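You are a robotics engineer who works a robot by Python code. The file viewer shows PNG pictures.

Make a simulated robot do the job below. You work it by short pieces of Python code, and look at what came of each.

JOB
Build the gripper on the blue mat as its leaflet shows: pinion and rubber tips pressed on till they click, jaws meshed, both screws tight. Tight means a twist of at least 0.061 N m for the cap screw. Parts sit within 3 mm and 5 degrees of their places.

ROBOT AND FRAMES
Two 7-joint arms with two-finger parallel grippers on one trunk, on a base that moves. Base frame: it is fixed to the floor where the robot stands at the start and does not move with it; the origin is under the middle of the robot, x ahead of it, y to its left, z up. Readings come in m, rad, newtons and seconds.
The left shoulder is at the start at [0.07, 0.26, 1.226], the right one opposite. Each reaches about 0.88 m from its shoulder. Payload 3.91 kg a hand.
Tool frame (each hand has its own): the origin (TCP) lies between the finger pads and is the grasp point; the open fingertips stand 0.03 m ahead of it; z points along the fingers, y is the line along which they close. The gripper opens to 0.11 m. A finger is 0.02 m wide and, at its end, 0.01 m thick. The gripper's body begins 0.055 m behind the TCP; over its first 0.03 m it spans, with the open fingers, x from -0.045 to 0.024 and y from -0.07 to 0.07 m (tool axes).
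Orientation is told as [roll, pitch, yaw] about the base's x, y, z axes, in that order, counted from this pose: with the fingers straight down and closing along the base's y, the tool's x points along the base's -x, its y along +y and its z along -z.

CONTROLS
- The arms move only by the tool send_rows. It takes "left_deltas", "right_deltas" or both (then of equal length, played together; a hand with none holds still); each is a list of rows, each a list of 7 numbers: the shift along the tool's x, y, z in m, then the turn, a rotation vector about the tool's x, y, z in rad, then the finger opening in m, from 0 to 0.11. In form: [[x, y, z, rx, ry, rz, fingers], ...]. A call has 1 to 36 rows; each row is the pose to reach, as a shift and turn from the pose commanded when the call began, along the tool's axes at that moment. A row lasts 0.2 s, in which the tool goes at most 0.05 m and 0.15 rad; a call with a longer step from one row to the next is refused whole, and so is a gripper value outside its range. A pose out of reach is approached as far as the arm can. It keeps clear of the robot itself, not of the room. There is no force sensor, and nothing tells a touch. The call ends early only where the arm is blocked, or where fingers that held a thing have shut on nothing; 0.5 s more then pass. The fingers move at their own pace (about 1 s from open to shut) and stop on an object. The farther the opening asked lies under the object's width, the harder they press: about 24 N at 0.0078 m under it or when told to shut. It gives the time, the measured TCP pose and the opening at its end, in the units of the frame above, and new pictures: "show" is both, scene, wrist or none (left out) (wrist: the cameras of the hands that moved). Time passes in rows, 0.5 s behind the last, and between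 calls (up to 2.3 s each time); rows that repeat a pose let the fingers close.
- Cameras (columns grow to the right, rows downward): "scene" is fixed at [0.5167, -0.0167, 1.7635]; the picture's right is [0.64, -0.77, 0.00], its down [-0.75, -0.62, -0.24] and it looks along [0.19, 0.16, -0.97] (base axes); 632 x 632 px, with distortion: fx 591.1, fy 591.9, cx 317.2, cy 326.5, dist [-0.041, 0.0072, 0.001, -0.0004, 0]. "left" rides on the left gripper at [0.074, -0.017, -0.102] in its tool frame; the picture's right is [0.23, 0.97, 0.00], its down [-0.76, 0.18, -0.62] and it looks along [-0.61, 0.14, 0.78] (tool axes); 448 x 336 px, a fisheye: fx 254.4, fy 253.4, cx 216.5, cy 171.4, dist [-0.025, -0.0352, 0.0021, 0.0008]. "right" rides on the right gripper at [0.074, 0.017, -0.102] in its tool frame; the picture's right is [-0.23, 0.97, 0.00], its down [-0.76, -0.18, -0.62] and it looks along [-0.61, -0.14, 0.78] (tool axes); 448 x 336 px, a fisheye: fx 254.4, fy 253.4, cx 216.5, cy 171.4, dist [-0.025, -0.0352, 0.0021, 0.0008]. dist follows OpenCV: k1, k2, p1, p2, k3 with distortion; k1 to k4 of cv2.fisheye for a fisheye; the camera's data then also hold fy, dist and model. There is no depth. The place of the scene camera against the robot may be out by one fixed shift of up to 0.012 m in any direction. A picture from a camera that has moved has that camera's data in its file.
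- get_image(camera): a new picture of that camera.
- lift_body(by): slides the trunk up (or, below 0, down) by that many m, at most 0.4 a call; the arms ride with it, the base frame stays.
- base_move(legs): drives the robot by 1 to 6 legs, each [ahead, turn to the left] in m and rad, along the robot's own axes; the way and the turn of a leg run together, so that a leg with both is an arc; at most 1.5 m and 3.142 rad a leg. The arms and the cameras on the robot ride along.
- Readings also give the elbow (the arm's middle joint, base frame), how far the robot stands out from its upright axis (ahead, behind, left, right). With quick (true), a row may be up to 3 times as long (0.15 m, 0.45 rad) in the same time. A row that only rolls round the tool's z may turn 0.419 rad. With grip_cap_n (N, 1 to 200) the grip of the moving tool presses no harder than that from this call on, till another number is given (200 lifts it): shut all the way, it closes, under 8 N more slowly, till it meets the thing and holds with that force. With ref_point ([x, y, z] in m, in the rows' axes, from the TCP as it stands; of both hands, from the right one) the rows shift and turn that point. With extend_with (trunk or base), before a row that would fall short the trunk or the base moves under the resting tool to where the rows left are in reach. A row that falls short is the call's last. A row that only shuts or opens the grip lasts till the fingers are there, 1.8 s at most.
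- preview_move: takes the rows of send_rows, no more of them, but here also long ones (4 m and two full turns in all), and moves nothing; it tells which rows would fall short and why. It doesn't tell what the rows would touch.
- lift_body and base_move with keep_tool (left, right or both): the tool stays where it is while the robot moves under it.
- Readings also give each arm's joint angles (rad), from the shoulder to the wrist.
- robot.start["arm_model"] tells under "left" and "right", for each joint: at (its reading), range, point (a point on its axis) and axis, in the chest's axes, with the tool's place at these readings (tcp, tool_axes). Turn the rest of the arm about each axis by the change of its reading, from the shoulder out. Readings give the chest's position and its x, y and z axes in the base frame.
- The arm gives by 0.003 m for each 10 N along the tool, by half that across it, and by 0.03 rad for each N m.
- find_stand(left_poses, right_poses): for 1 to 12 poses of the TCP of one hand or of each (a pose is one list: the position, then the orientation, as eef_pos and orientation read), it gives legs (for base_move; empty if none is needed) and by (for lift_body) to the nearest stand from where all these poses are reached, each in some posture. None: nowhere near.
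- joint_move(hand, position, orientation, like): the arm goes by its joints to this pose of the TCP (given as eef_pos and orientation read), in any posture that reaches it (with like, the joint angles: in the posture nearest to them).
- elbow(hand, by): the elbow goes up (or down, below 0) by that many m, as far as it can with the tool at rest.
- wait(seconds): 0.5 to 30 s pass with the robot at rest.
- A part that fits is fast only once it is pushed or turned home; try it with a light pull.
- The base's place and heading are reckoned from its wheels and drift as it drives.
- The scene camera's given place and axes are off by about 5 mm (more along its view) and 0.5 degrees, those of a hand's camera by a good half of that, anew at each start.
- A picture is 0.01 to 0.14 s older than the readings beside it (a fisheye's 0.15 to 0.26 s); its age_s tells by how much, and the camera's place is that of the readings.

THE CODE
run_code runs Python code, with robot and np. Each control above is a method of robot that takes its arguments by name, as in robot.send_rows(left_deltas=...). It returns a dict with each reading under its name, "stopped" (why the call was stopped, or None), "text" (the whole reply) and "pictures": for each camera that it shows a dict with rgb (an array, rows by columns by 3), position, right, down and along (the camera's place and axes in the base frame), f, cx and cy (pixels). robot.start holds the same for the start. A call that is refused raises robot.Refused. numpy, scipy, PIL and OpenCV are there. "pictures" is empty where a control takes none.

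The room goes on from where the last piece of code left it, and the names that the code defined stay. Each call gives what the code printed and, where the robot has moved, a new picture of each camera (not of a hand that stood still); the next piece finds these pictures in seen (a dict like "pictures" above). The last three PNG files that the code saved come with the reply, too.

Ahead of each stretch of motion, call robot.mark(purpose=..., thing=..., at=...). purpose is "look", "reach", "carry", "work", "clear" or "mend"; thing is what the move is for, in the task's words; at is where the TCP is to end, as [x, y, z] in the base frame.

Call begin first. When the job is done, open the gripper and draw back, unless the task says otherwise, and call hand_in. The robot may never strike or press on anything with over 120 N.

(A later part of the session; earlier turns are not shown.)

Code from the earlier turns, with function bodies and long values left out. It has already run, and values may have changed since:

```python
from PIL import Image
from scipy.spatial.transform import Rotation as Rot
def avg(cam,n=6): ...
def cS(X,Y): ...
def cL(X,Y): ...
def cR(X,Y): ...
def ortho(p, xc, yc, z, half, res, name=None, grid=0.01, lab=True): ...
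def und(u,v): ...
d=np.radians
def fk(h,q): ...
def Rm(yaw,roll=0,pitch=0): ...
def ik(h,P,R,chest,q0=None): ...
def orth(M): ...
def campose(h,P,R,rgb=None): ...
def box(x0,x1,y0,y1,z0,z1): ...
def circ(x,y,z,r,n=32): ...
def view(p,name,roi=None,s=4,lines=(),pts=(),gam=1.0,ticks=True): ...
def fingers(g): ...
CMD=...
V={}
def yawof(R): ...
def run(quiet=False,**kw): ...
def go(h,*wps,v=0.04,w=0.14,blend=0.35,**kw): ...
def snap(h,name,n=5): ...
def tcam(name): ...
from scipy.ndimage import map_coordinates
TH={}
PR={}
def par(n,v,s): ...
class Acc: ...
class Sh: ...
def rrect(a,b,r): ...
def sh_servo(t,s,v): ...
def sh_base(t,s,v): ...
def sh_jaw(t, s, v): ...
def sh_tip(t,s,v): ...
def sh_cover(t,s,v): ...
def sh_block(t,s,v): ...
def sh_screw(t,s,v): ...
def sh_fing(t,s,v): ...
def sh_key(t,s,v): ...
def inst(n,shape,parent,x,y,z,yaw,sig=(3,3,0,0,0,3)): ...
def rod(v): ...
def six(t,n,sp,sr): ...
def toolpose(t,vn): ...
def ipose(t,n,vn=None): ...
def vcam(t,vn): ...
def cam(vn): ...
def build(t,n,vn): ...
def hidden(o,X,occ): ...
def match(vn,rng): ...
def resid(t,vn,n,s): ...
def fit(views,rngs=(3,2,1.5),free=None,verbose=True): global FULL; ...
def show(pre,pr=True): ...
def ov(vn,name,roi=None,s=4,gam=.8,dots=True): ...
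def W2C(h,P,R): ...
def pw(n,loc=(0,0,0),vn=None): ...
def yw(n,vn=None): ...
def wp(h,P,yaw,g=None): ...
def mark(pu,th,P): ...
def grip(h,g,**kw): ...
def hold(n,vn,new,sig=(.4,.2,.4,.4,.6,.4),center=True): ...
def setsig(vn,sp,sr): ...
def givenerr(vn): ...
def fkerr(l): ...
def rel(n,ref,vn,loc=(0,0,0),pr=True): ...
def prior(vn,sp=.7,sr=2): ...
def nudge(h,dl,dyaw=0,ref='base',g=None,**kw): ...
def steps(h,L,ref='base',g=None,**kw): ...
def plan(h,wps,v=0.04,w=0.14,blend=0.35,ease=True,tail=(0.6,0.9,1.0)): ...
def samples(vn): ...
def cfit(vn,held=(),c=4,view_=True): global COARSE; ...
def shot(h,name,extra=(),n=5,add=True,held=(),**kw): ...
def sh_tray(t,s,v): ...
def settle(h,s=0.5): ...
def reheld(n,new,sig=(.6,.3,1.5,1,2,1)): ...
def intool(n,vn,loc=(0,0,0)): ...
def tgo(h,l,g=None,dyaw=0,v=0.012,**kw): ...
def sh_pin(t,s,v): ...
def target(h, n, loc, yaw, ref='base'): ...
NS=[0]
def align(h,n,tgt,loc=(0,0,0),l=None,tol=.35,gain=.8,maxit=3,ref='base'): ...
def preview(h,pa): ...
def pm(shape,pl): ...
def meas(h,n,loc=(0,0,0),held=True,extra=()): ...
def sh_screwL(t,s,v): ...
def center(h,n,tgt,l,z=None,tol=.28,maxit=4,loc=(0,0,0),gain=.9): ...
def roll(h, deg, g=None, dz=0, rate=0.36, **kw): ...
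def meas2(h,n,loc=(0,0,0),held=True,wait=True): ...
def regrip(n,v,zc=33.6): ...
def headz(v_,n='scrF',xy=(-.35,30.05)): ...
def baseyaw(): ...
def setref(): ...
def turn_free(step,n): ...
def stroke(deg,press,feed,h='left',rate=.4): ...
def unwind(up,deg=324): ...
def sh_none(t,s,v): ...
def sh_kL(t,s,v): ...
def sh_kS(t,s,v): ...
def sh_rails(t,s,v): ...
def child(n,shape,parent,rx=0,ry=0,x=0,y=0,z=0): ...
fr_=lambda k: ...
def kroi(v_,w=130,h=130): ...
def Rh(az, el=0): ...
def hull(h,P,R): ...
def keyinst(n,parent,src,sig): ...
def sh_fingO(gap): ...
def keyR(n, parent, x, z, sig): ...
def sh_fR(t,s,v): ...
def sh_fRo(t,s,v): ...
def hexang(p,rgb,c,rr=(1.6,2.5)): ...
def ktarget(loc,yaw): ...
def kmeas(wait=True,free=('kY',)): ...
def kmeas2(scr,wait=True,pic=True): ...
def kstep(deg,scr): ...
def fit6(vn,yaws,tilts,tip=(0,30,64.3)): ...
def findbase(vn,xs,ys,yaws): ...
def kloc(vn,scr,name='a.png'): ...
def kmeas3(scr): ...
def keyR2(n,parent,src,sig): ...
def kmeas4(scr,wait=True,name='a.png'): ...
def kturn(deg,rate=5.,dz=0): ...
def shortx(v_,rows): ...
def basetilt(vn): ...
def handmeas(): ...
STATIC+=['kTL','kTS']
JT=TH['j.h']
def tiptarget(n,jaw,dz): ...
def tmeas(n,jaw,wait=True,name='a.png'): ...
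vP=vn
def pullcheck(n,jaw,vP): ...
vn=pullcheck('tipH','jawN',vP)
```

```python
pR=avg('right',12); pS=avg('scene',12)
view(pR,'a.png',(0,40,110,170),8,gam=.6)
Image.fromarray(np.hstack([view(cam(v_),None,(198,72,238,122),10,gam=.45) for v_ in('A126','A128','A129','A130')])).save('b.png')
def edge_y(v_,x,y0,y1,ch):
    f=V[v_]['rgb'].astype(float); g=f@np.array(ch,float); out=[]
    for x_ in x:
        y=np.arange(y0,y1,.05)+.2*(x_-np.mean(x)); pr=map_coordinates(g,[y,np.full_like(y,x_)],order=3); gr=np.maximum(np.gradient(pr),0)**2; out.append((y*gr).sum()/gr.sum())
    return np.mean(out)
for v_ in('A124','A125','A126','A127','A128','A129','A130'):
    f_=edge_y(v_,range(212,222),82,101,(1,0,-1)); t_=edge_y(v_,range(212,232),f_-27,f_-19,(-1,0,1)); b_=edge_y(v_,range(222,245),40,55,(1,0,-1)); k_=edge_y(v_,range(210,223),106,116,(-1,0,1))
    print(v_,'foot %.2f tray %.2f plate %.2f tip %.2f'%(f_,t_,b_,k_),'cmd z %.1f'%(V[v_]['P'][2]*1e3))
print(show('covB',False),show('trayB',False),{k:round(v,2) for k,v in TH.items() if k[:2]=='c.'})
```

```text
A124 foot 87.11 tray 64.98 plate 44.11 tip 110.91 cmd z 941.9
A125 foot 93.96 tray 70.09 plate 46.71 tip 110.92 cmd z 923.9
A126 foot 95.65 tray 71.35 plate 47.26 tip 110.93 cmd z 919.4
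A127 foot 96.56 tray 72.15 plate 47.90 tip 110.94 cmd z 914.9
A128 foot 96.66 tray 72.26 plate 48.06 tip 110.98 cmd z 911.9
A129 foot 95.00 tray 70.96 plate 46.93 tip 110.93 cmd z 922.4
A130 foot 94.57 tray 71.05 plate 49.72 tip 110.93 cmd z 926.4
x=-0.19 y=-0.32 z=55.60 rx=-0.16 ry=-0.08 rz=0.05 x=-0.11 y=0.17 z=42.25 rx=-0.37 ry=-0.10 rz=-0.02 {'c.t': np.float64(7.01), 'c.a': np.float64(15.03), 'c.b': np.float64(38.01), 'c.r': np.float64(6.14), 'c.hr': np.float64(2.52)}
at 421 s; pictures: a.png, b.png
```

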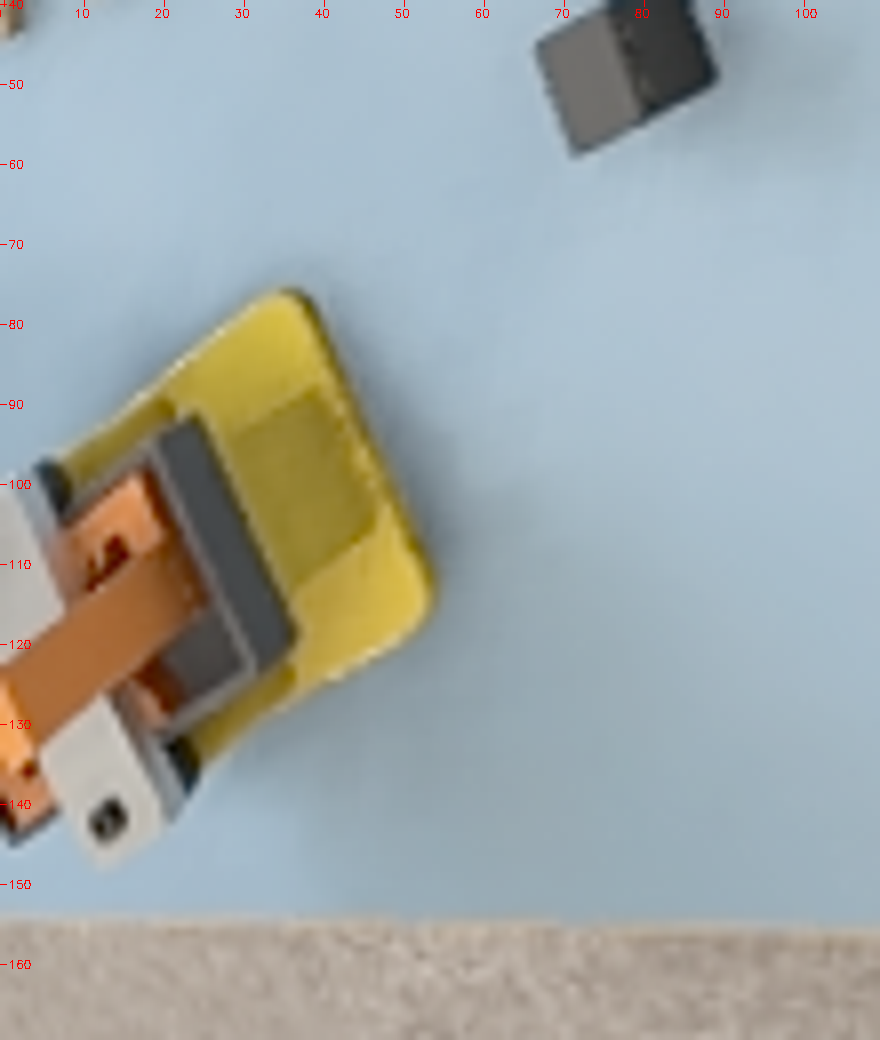

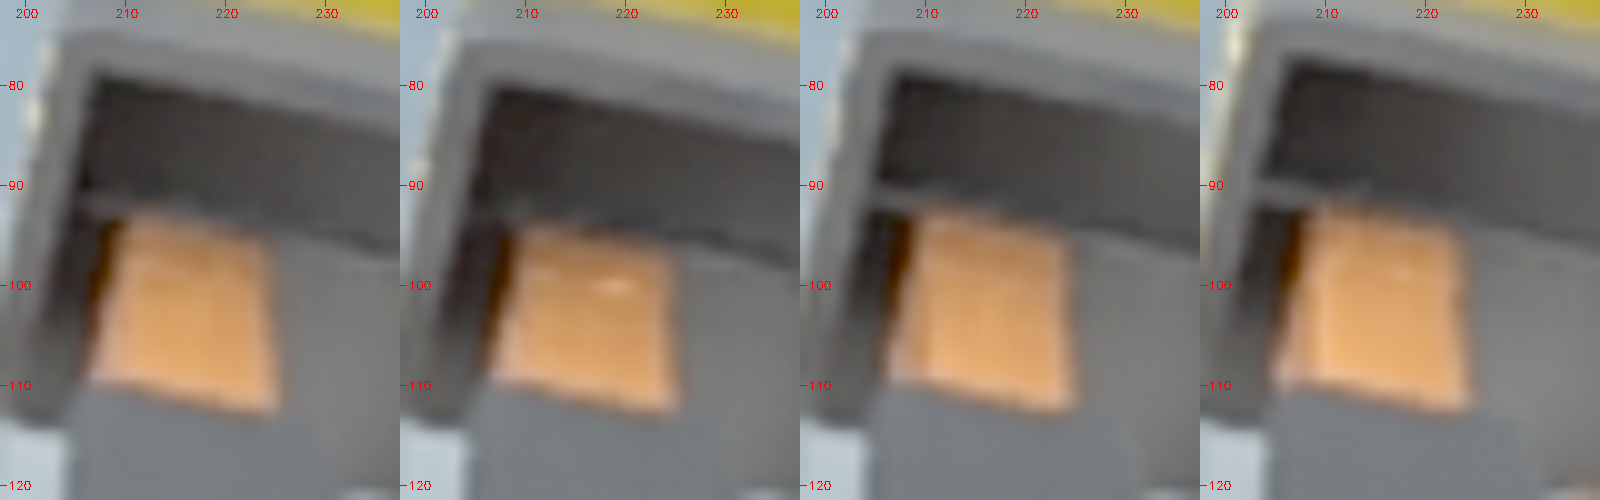

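```python
PULL=[CMD['left'][0].copy(),CMD['left'][1].copy()]
def lean(P0,R0_,au,av,dz=0,n=5,g=0.):
    # top of the hand leans by au toward +u and av toward +v, about the tip's middle
    Rb=ipose(Acc(),'base')[1]; a=np.array([0,0,.026]); c=P0+R0_@a; pa=[]
    for f in np.arange(1,n+1)/n:
        R=rod(Rb@np.array([-d(av),d(au),0])*f)@R0_; pa.append((c+[0,0,dz*1e-3*f]-R@a,R,g))
    return pa
run(left=lean(*PULL,3.5,-3.0),quiet=True); settle('left')
vn=pullcheck('tipH','jawN',vP)
Image.fromarray(np.hstack([view(cam(v_),None,(198,72,238,122),10,gam=.45) for v_ in('A128','A130',vn)])).save('b.png')
pR2=avg('right',12); Image.fromarray(np.hstack([view(p_,None,(0,60,70,160),8,gam=.6) for p_ in(pR,pR2)])).save('c.png')
```

```text
settled 423.3 [ 0.6 -0.6 -0. ] [-1.  1.  1.]
tool rose 6.98 | base x=650.70 y=100.90 z=2.91 rx=2.43 ry=0.13 rz=-83.32 | jaw x=-37.16 y=0.00 z=46.26 rx=-0.23 ry=0.95 rz=-0.03
tipH (0, 0, 0) in jawN [ 0.49 -1.45 36.32] yaw,ry,rx [2.45 0.17 3.01]
seated was 33.66192157629812
at 423 s; pictures: scene, left, a.png, b.png, c.png
```

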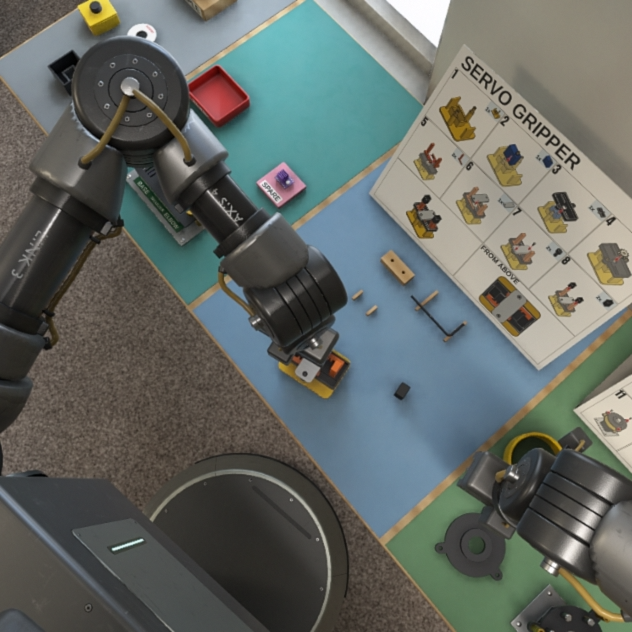

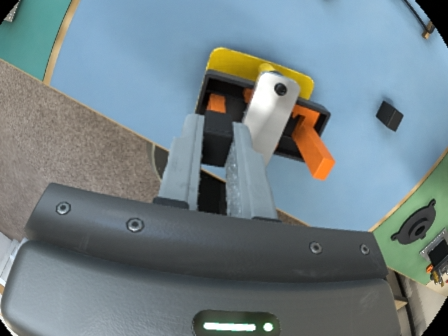

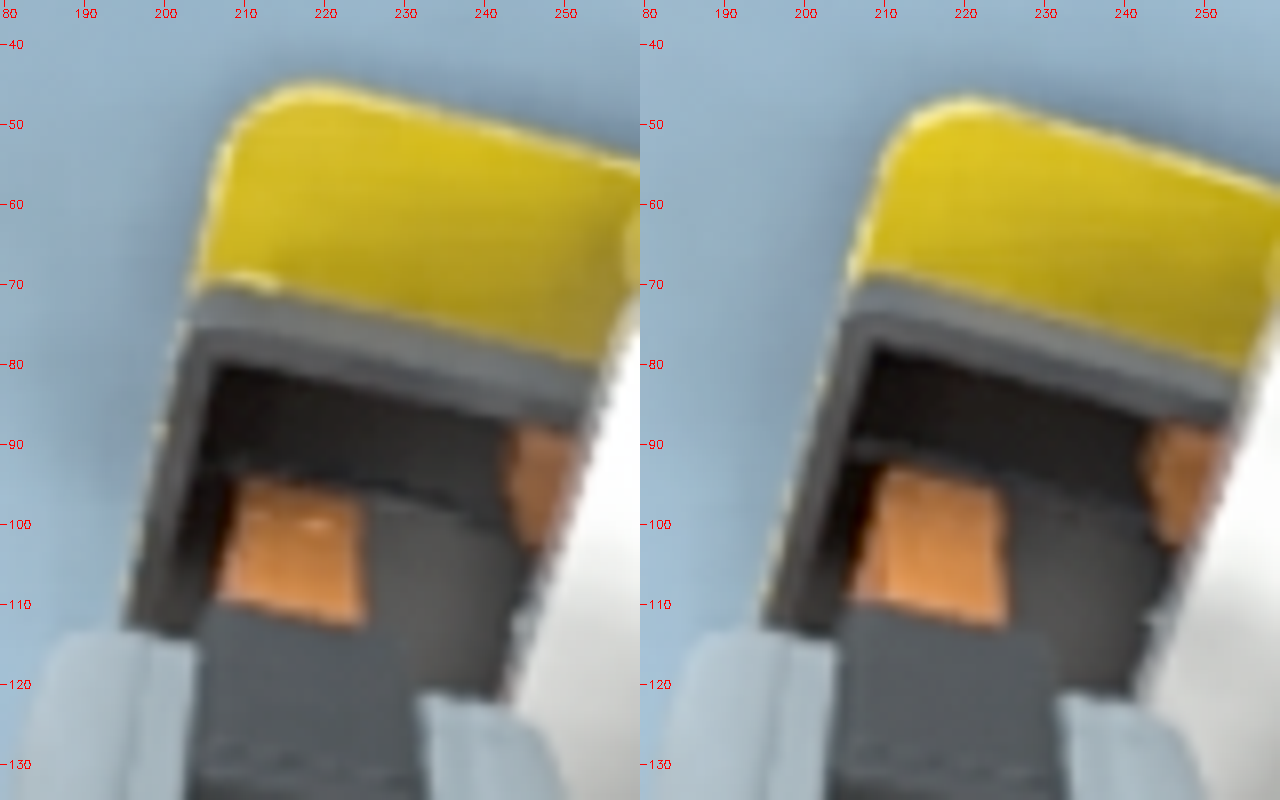

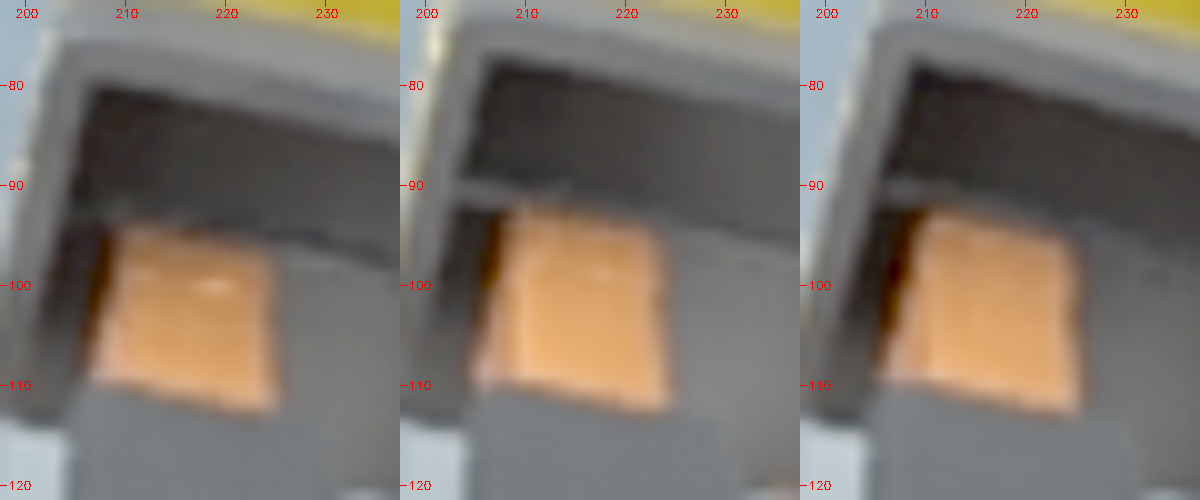

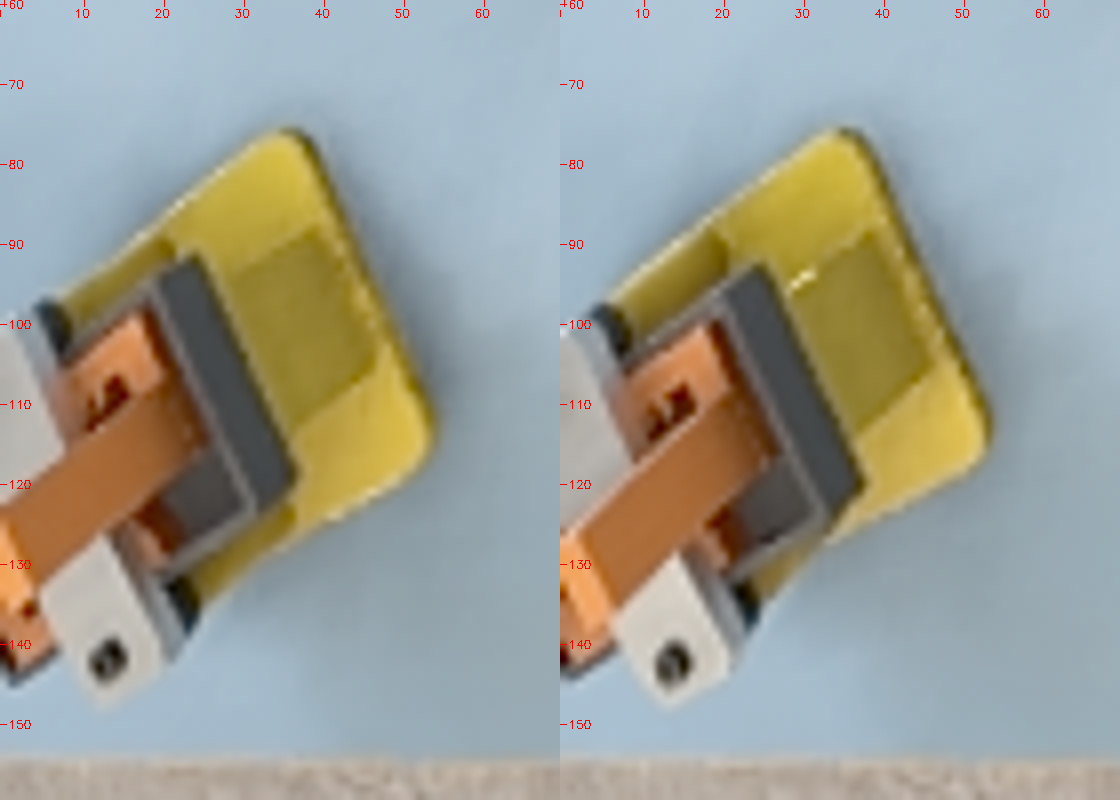

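```python
P0,R0_,_=CMD['left']; a=np.array([0,0,.026]); c0=P0+R0_@a; R1_=rod([0,0,d(-1.8)])@PULL[1]; c1=c0+[.0003,.004,-.0068]; rv=Rot.from_matrix(R1_@R0_.T).as_rotvec()
pa=[(c0+(c1-c0)*f-rod(rv*f)@R0_@a,rod(rv*f)@R0_,0.) for f in(.15,.35,.55,.75,.9,1)]
pa+=[(pa[-1][0]-[0,0,z*1e-3],R1_,0.) for z in(1.5,3,4.5)]
run(left=pa,quiet=True)
TH['base:x'],TH['base:y'],TH['base:rz']=650.9,99.7,-82.8
e,vn=tmeas('tipH','jawN')
```

```text
A132 base 0.41 tipA 0.13 trayB 0.23 pinB 0.48 jawF 0.32 jawN 0.51 covB 0.30 scrF 0.35 tipH 0.48 fing 0.31
  tip bottom - upright top [  0.37  -0.33 -23.47] ang [ 0.52 -0.01  0.37] | tip in base [-35.37  -0.1   80.14] | held x=-0.32 y=0.11 z=38.46 rx=0.05 ry=0.17 rz=90.03 
  jaw x=-35.87 y=0.20 z=46.35 rx=-0.03 ry=0.13 rz=-0.05 | view x=0.92 y=-2.06 z=3.96 rx=-0.74 ry=-3.59 rz=0.15 enc [ 0.6 -2.2  5.6] base 650.5 100.2 -83.3 gap 0.0155
at 426 s; pictures: scene, left, a.png
```

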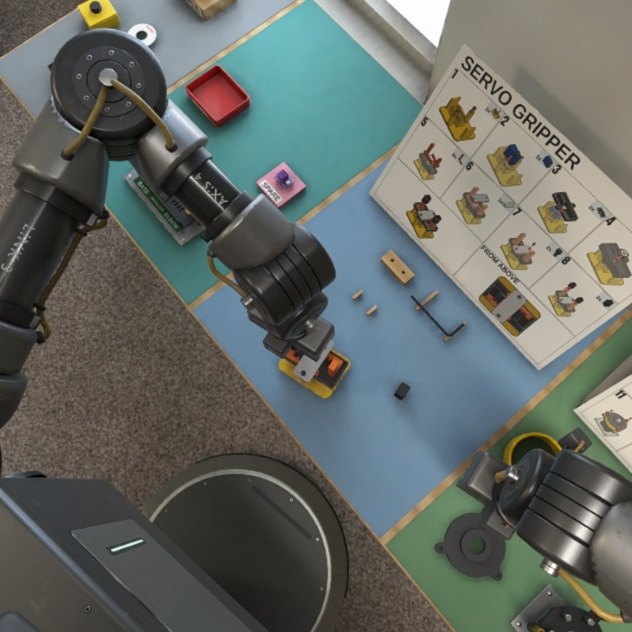

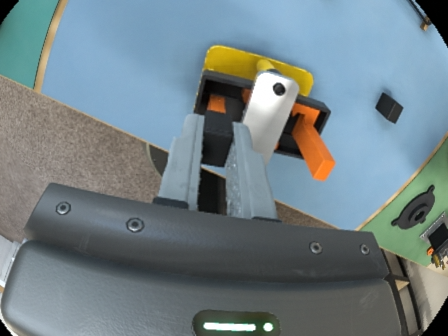

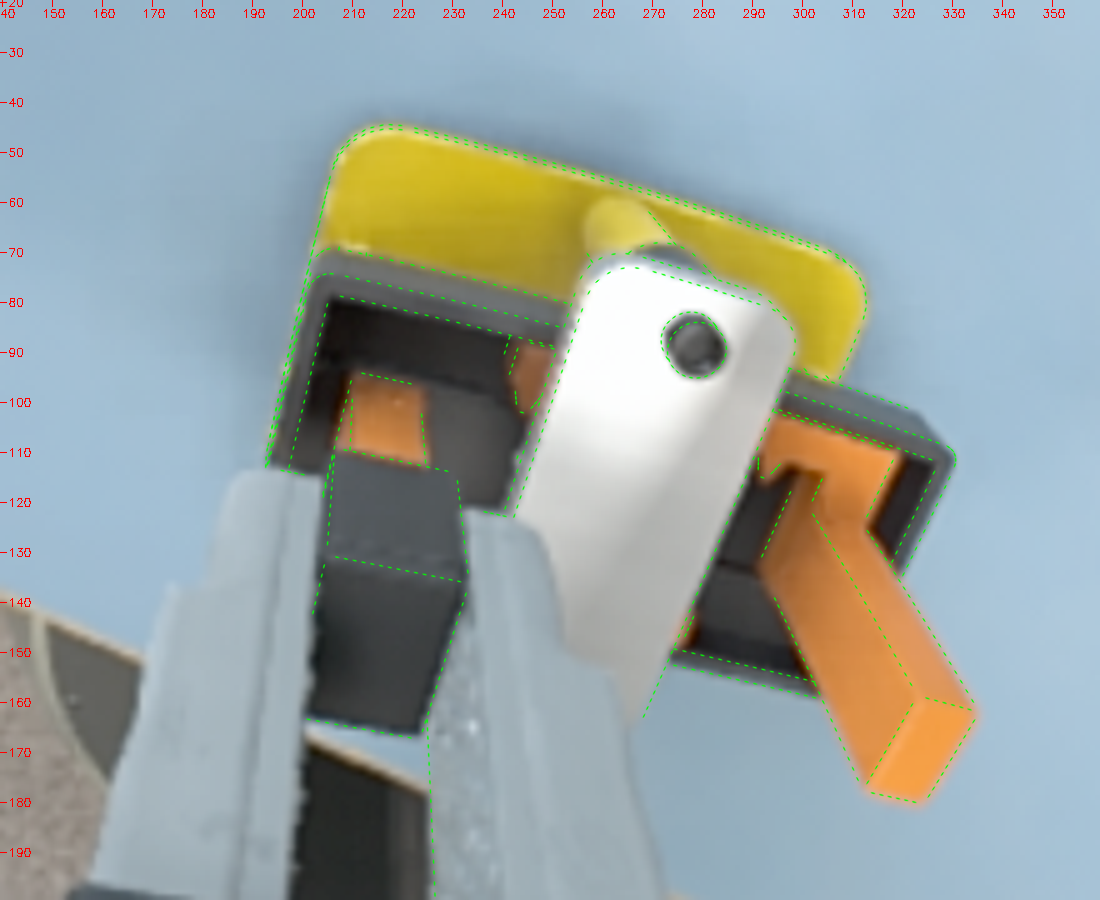

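```python
P0,R0_,_=CMD['left']; mark('clear','first rubber tip',P0*1e3+[0,0,40])
run(left=[(P0+[0,0,.0022],R0_,0.),(P0+[0,0,.0043],R0_,0.),(P0+[0,0,.0043],R0_,.032)],quiet=True); settle('left')
inst('tipN',sh_tip,'jawN',0,0,33.7,0,(.6,.6,1,.7,.7,1)); shot('left','L55',['tipN'],held=['tipN','base'],add=False); print(show('tipN',False),show('base',False)); ov('L55','b.png',(140,20,360,200),4,gam=.65); STATIC.append('tipN')
assert TH['tipN:z']<35
P0,R0_,_=CMD['left']; yA=TH['tipA:rz']-90; G=pw('tipA',(0,0,38.0))+[-.8,1.5,.3]
mark('reach','second rubber tip',G)
go('left',(P0+[0,0,.038],R0_,.032),(P0+[.05,-.10,.036],R0_,.032),wp('left',G+[0,3,55],yA,.032),wp('left',G+[0,0,24],yA,.032),v=.03,blend=.25)
settle('left')
for k in('x','y','rz'): par('tipA:'+k,TH['tipA:'+k],1)
shot('left','L56',held=['tipA'],add=False); lt=intool('tipA','L56'); ov('L56','a.png',(30,40,330,220),4,gam=.6)
```

```text
settled 427.4 [ 0.6 -2.4  1.2] [-4. -5. -0.]
L55 base 0.40 tipA 0.13 trayB 0.26 pinB 0.26 jawF 0.30 jawN 0.28 covB 0.28 scrF 0.32 rails 0.19 tipN 0.38 fing 0.31 x=0.97 y=-2.29 z=-0.56 rx=-1.97 ry=-3.65 rz=0.20
x=-0.03 y=0.08 z=34.84 rx=-0.07 ry=0.48 rz=0.65 x=650.52 y=100.13 z=0.00 rx=0.00 ry=0.00 rz=-83.36
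left t 430.3 cmd [ 0.7055 -0.0354  0.8628] yaw -174.5 err mm [ 0.6 -3.3 -0.1] mrad [-4.  2. -1.] gap 0.0323 q [1.621, -0.15, -2.023, 1.428, -1.119, 0.113, 0.124]
settled 430.8 [ 0.4 -3.4 -0.1] [-4.  2. -1.]
L56 base 0.19 tipA 0.29 trayB 0.18 pinB 0.51 jawF 0.42 covB 0.11 fing 0.22 x=1.23 y=-3.65 z=-0.42 rx=-5.23 ry=-0.33 rz=-0.45
tipA in tool [-0.09 -2.   61.87] yaw diff 89.88
at 431 s; pictures: scene, left, b.png, a.png
```

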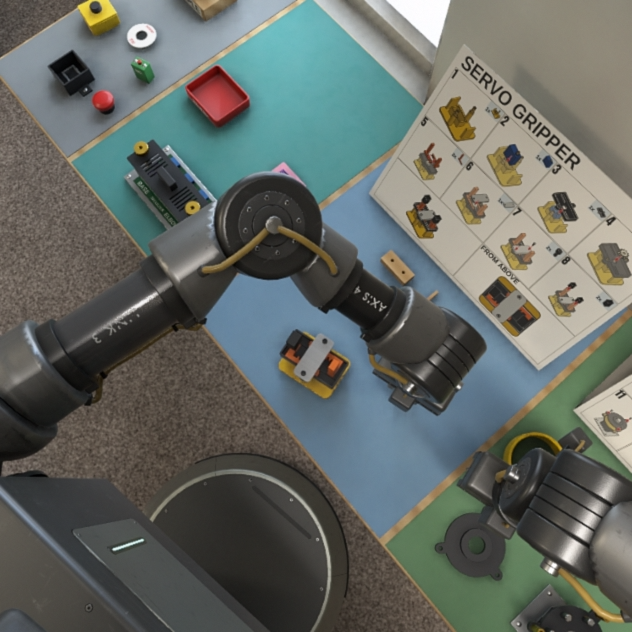

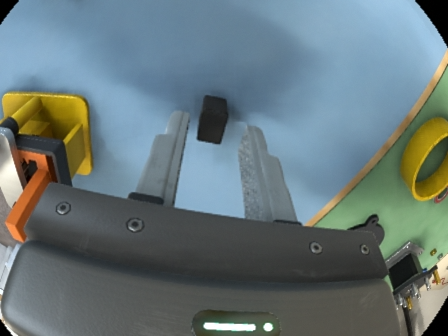

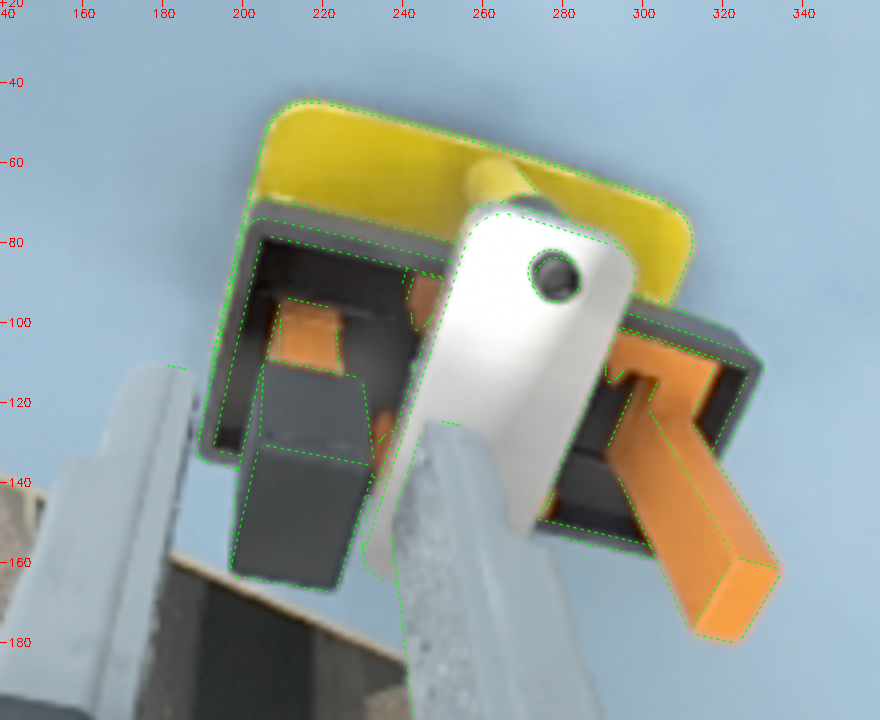

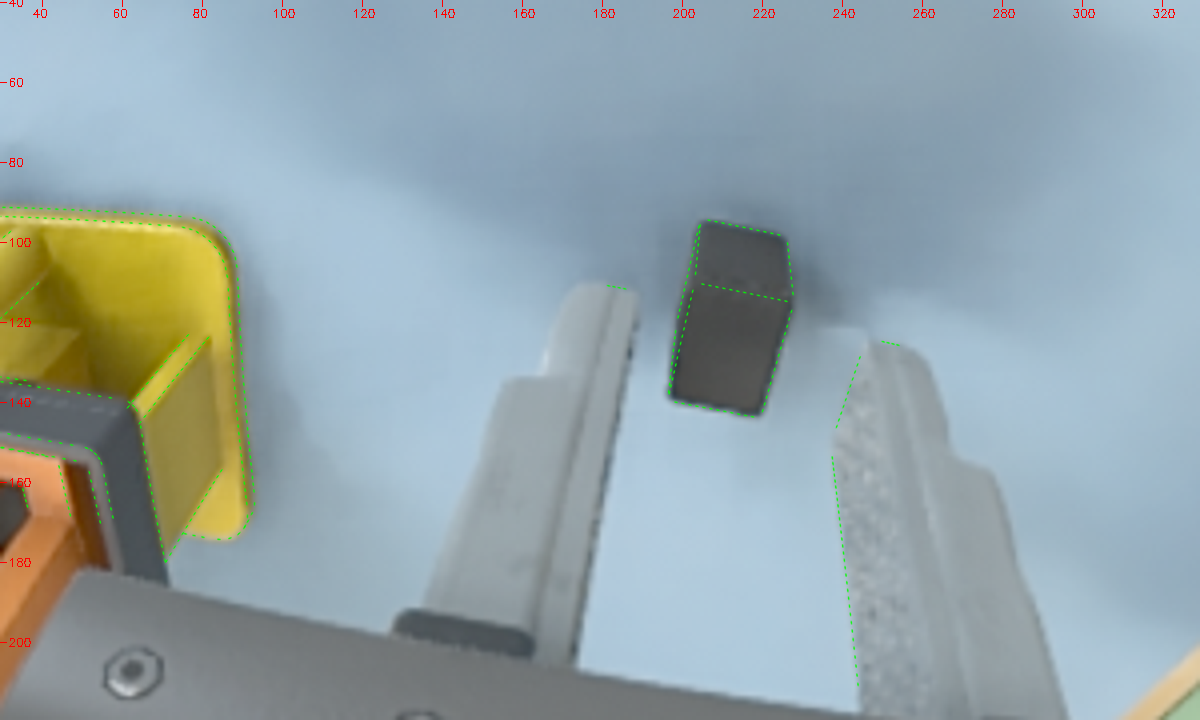

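```python
tgo('left',(0,-1.1,23.3),quiet=True); grip('left',0.0); settle('left')
for k in('x','y','rz'): par('tipA:'+k,TH['tipA:'+k],1)
shot('left','L57',held=['tipA'],add=False); lt=intool('tipA','L57'); ov('L57','b.png',(130,40,330,220),4,gam=.6)
assert abs(V['L57']['gap']-.0155)<.001
hold('tipA','L57','tipI',(.3,.2,.3,.3,.4,.3))
T,yt=tiptarget('tipI','jawF',6); T=T+[-1.3,1.0,.7]; print(T,yt)
P0,R0_,_=CMD['left']
mark('carry','second rubber tip',T-[0,0,30])
go('left',(P0+[0,0,.085],R0_,0.),wp('left',T+[18,-35,22],yt,0.),wp('left',T+[0,0,14],yt,0.),wp('left',T,yt,0.),v=.03,blend=.3)
e,vn=tmeas('tipI','jawF'); ov(vn,'a.png',(80,20,300,200),5,gam=.65)
```

```text
left t 432.7 cmd [ 0.7054 -0.0343  0.8395] yaw -174.5 err mm [ 1.4 -0.6 -0.2] mrad [-4.  2. -1.] gap 0.0151 q [1.576, -0.155, -2.049, 1.398, -1.096, 0.086, 0.103]
settled 433.2 [ 1.4 -0.6 -0.1] [-4.  2. -1.]
L57 base 0.15 tipA 0.28 trayB 0.26 pinB 0.55 jawF 0.48 covB 0.19 fing 0.25 x=1.15 y=-2.46 z=-0.44 rx=-4.59 ry=-0.29 rz=1.24
tipA in tool [-0.11  0.06 38.56] yaw diff 89.61
held [-0.1109  0.0553 38.5595] 89.61380526182518
[653.386   66.7806 949.3803] -173.36019222947186
left t 435.9 cmd [0.6534 0.0668 0.9494] yaw -173.4 err mm [-0.3 -0.8 -1.3] mrad [-2.  1. -4.] gap 0.0151 q [1.785, 0.159, -1.895, 1.988, -1.222, 0.079, 0.356]
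A133 base 0.28 trayB 0.20 jawF 0.25 jawN 0.36 covB 0.33 scrF 0.47 scrN 0.37 tipN 0.33 tipI 0.42 fing 0.27
  tip bottom - upright top [-0.18 -0.48  5.54] ang [-0.45 -0.04 -0.09] | tip in base [ 34.97  -0.28 109.16] | held x=-0.09 y=0.06 z=38.45 rx=0.12 ry=0.04 rz=89.62 
  jaw x=35.15 y=0.07 z=46.36 rx=-0.13 ry=0.01 rz=-180.15 | view x=-0.06 y=-0.74 z=-1.28 rx=-3.03 ry=1.97 rz=-4.32 enc [-0.2 -0.7 -1.3] base 649.5 100.6 -83.5 gap 0.0151
at 437 s; pictures: scene, left, b.png, a.png
```

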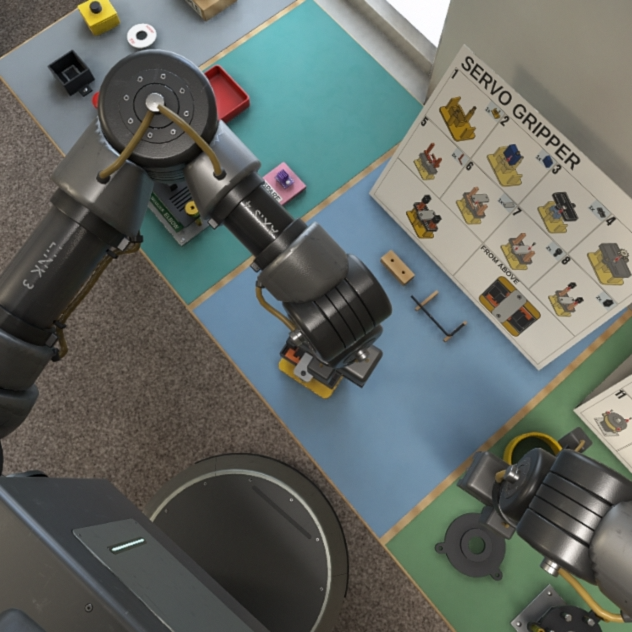

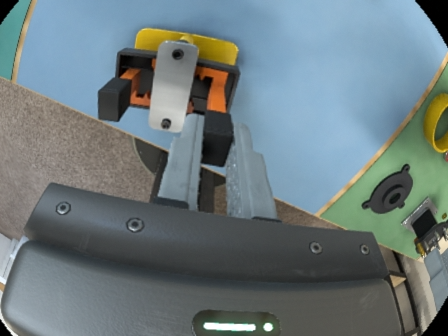

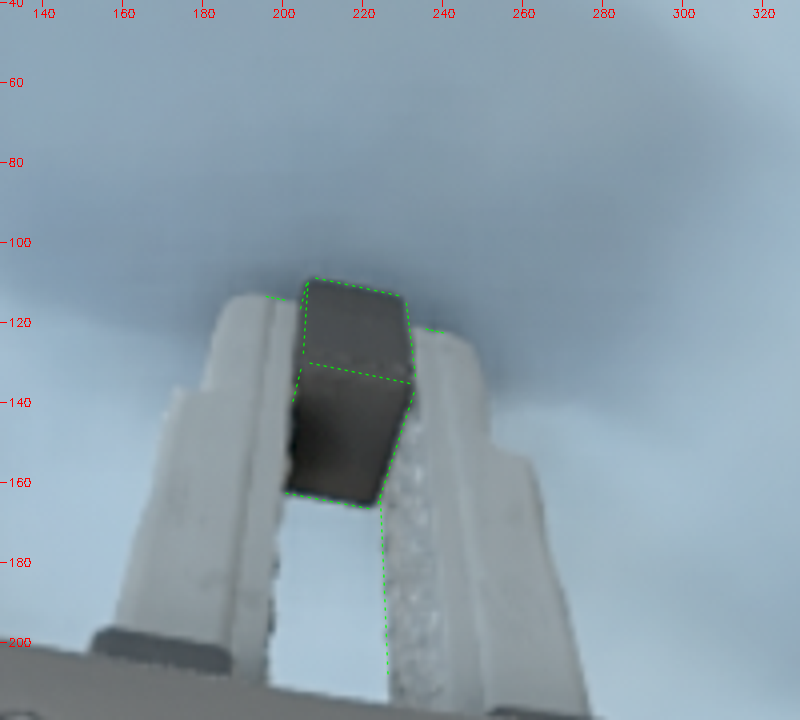

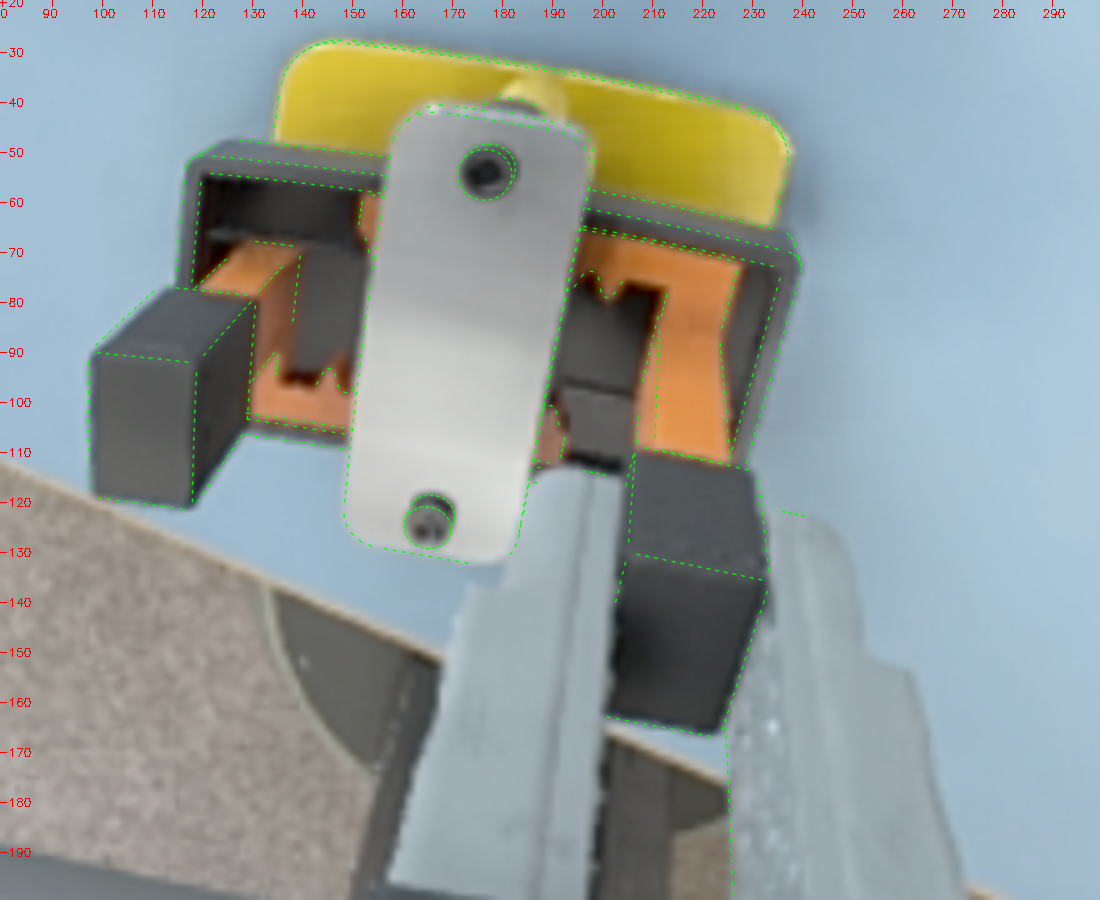

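```python
steps('left',[(.08,.08,-2.2,.1),(.12,.12,-4.3,.2)],quiet=True)
e,vn=tmeas('tipI','jawF'); ov(vn,'a.png',(80,20,300,200),4,gam=.65)
```

```text
A134 base 0.29 trayB 0.22 jawF 0.22 jawN 0.41 covB 0.33 scrF 0.43 scrN 0.41 tipN 0.38 tipI 0.34 fing 0.29
  tip bottom - upright top [ 0.52 -0.35  0.98] ang [-0.51 -0.04 -0.08] | tip in base [ 35.75  -0.4  104.6 ] | held x=-0.10 y=0.07 z=38.45 rx=0.12 ry=0.04 rz=89.60 
  jaw x=35.29 y=0.05 z=46.36 rx=0.10 ry=-0.06 rz=-180.17 | view x=-0.57 y=-0.93 z=-1.54 rx=-3.06 ry=1.84 rz=-7.80 enc [-0.6 -0.9 -0.7] base 649.1 101.1 -83.5 gap 0.0151
at 438 s; pictures: scene, left, a.png
```

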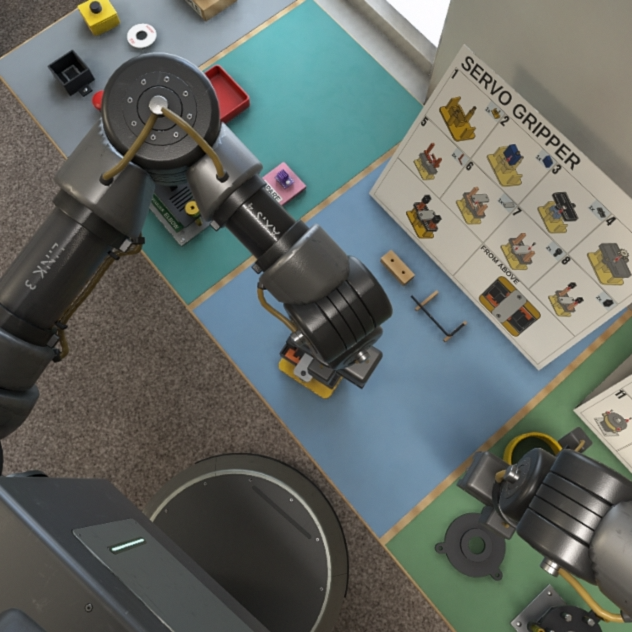

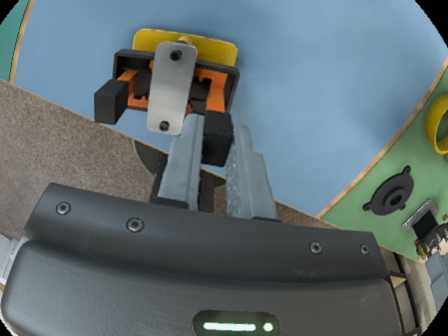

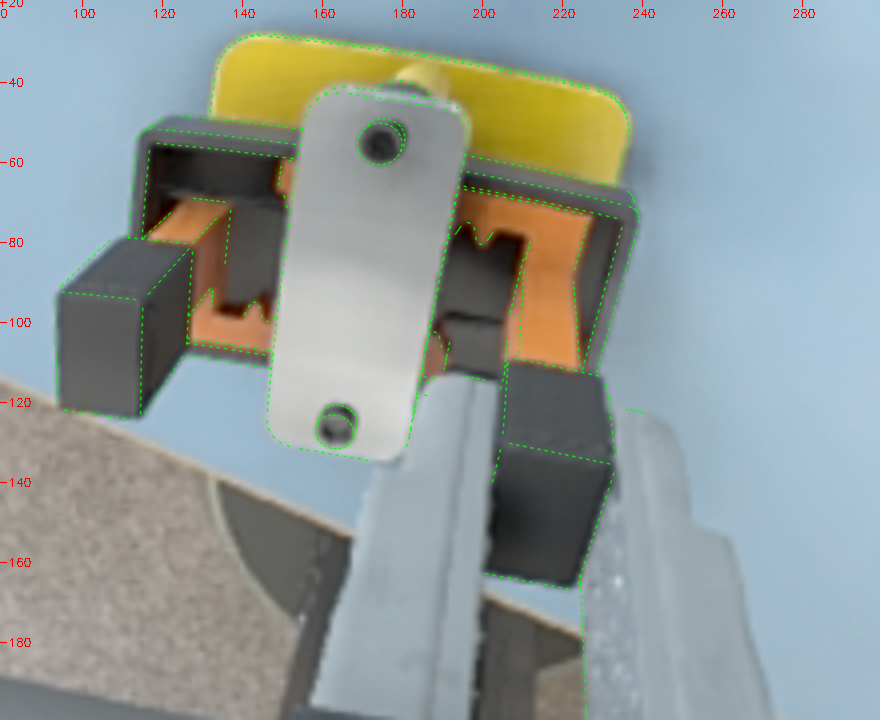

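```python
steps('left',[(0,.1,-.8),(0,.12,-1.8),(0,.12,-2.7)],quiet=True)
e,vn=tmeas('tipI','jawF')
if e[2]<-1.2:
    mark('work','second rubber tip',CMD['left'][0]*1e3-[0,0,22])
    steps('left',[(0,0,-z) for z in(2,5,8,11,14,16.5,18.5,20.5)],quiet=True)
    e,vn=tmeas('tipI','jawF')
ov(vn,'a.png',(60,20,300,200),4,gam=.65)
```

```text
A135 base 0.28 trayB 0.22 jawF 0.23 jawN 0.42 covB 0.29 scrF 0.30 scrN 0.39 tipN 0.47 tipI 0.44 fing 0.27
  tip bottom - upright top [-0.13  0.6  -1.09] ang [-0.5  -0.07 -0.09] | tip in base [ 35.26   0.71 102.53] | held x=-0.10 y=0.07 z=38.45 rx=0.12 ry=0.03 rz=89.61 
  jaw x=35.27 y=0.14 z=46.36 rx=0.03 ry=0.12 rz=-180.22 | view x=1.52 y=-1.00 z=-0.91 rx=-3.45 ry=1.74 rz=-7.75 enc [ 1.7 -1.1 -1.2] base 650.3 100.4 -83.5 gap 0.0151
at 439 s; pictures: scene, a.png
```

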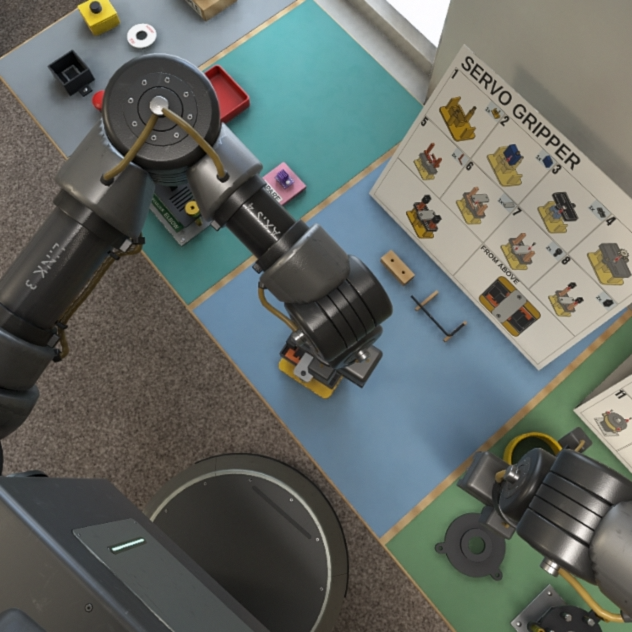

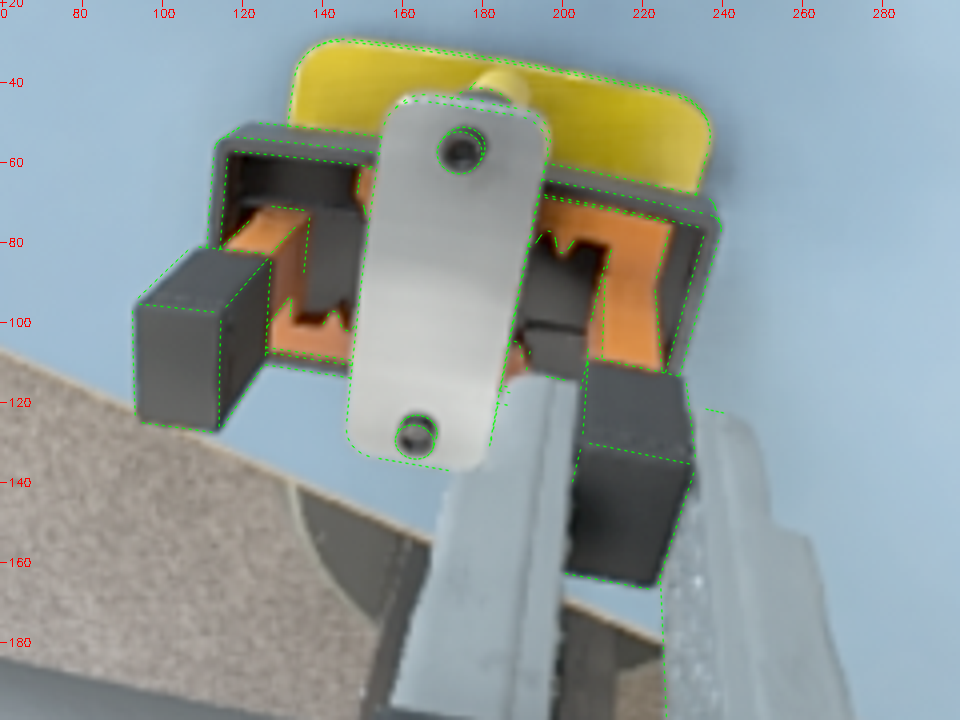

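```python
steps('left',[(0,-.05,-1),(0,-.08,-2.0)],quiet=True)
e,vn=tmeas('tipI','jawF')
if e[2]<-2.3:
    mark('work','second rubber tip',CMD['left'][0]*1e3-[0,0,21])
    steps('left',[(0,0,-z) for z in(2,5,8,11,14,16.5,18.5)],quiet=True)
    e,vn=tmeas('tipI','jawF')
ov(vn,'a.png',(60,20,300,200),4,gam=.65)
```

```text
A136 base 0.18 trayB 0.20 jawF 0.31 jawN 0.43 covB 0.31 scrF 0.45 scrN 0.27 tipN 0.45 tipI 0.32 fing 0.32
  tip bottom - upright top [ 0.39  0.02 -2.43] ang [-0.51 -0.04 -0.1 ] | tip in base [ 35.99  -0.02 101.2 ] | held x=-0.11 y=0.07 z=38.45 rx=0.12 ry=0.03 rz=89.61 
  jaw x=35.52 y=0.04 z=46.37 rx=0.09 ry=0.07 rz=-180.07 | view x=0.76 y=-1.87 z=-0.25 rx=-2.98 ry=1.95 rz=-9.78 enc [ 0.7 -1.9  0.2] base 650.1 100.4 -83.6 gap 0.0151
A137 base 0.33 trayB 0.22 jawF 0.22 jawN 0.53 covB 0.37 scrF 0.53 scrN 0.40 tipN 0.48 tipI 0.34 fing 0.25
  tip bottom - upright top [ -0.13   0.05 -19.53] ang [-0.   -0.05  0.04] | tip in base [35.87  0.   84.1 ] | held x=-0.09 y=0.09 z=38.44 rx=0.10 ry=0.04 rz=89.60 
  jaw x=35.75 y=0.02 z=46.37 rx=0.07 ry=0.25 rz=-180.15 | view x=1.19 y=-1.60 z=1.15 rx=-2.63 ry=-0.21 rz=1.23 enc [ 1.2 -1.6  1.1] base 650.6 100.5 -83.5 gap 0.0151
at 443 s; pictures: scene, left, a.png
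```

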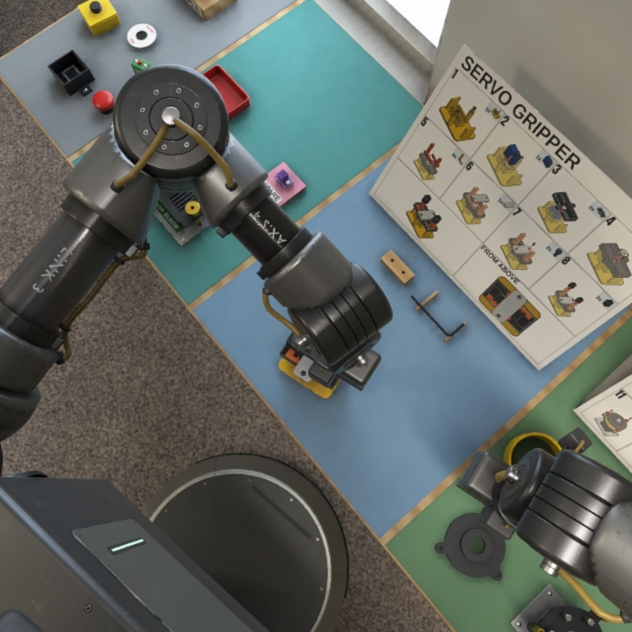

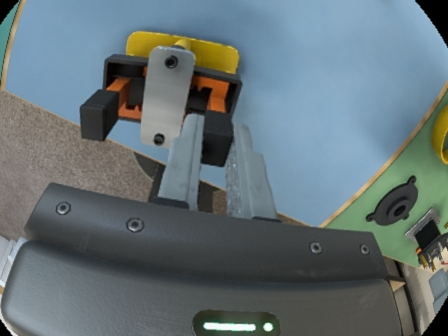

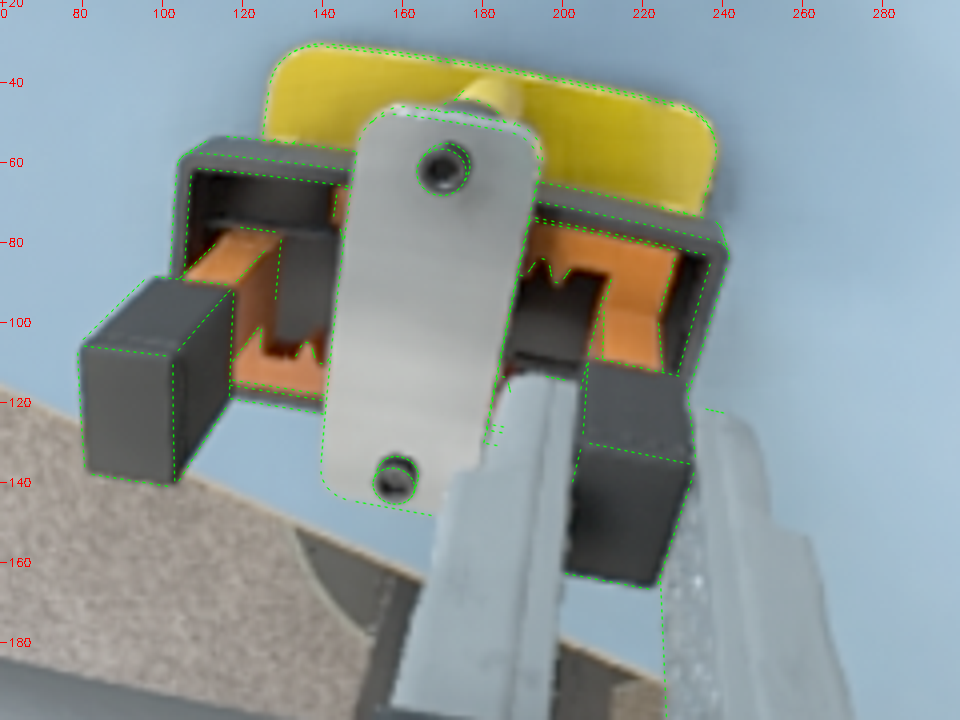

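```python
steps('left',[(0,0,-z) for z in(1.5,3,4.5,6,7.5,9,10)],quiet=True)
e,vn=tmeas('tipI','jawF'); vP=vn; ov(vn,'a.png',(60,20,300,200),4,gam=.65)
```

```text
A138 base 0.32 trayB 0.24 jawF 0.33 jawN 0.45 covB 0.34 scrF 0.37 scrN 0.36 tipN 0.42 tipI 0.32 fing 0.34
  tip bottom - upright top [  0.04   0.1  -23.1 ] ang [-0.06 -0.07  0.32] | tip in base [36.23 -0.14 80.55] | held x=-0.09 y=0.09 z=38.43 rx=0.09 ry=0.05 rz=89.59 
  jaw x=35.90 y=-0.10 z=46.39 rx=0.14 ry=0.29 rz=-180.04 | view x=0.41 y=-1.35 z=7.59 rx=-2.15 ry=-4.96 rz=1.19 enc [ 0.3 -1.3  6.6] base 650.1 101.1 -83.4 gap 0.0151
at 445 s; pictures: scene, left, a.png
```

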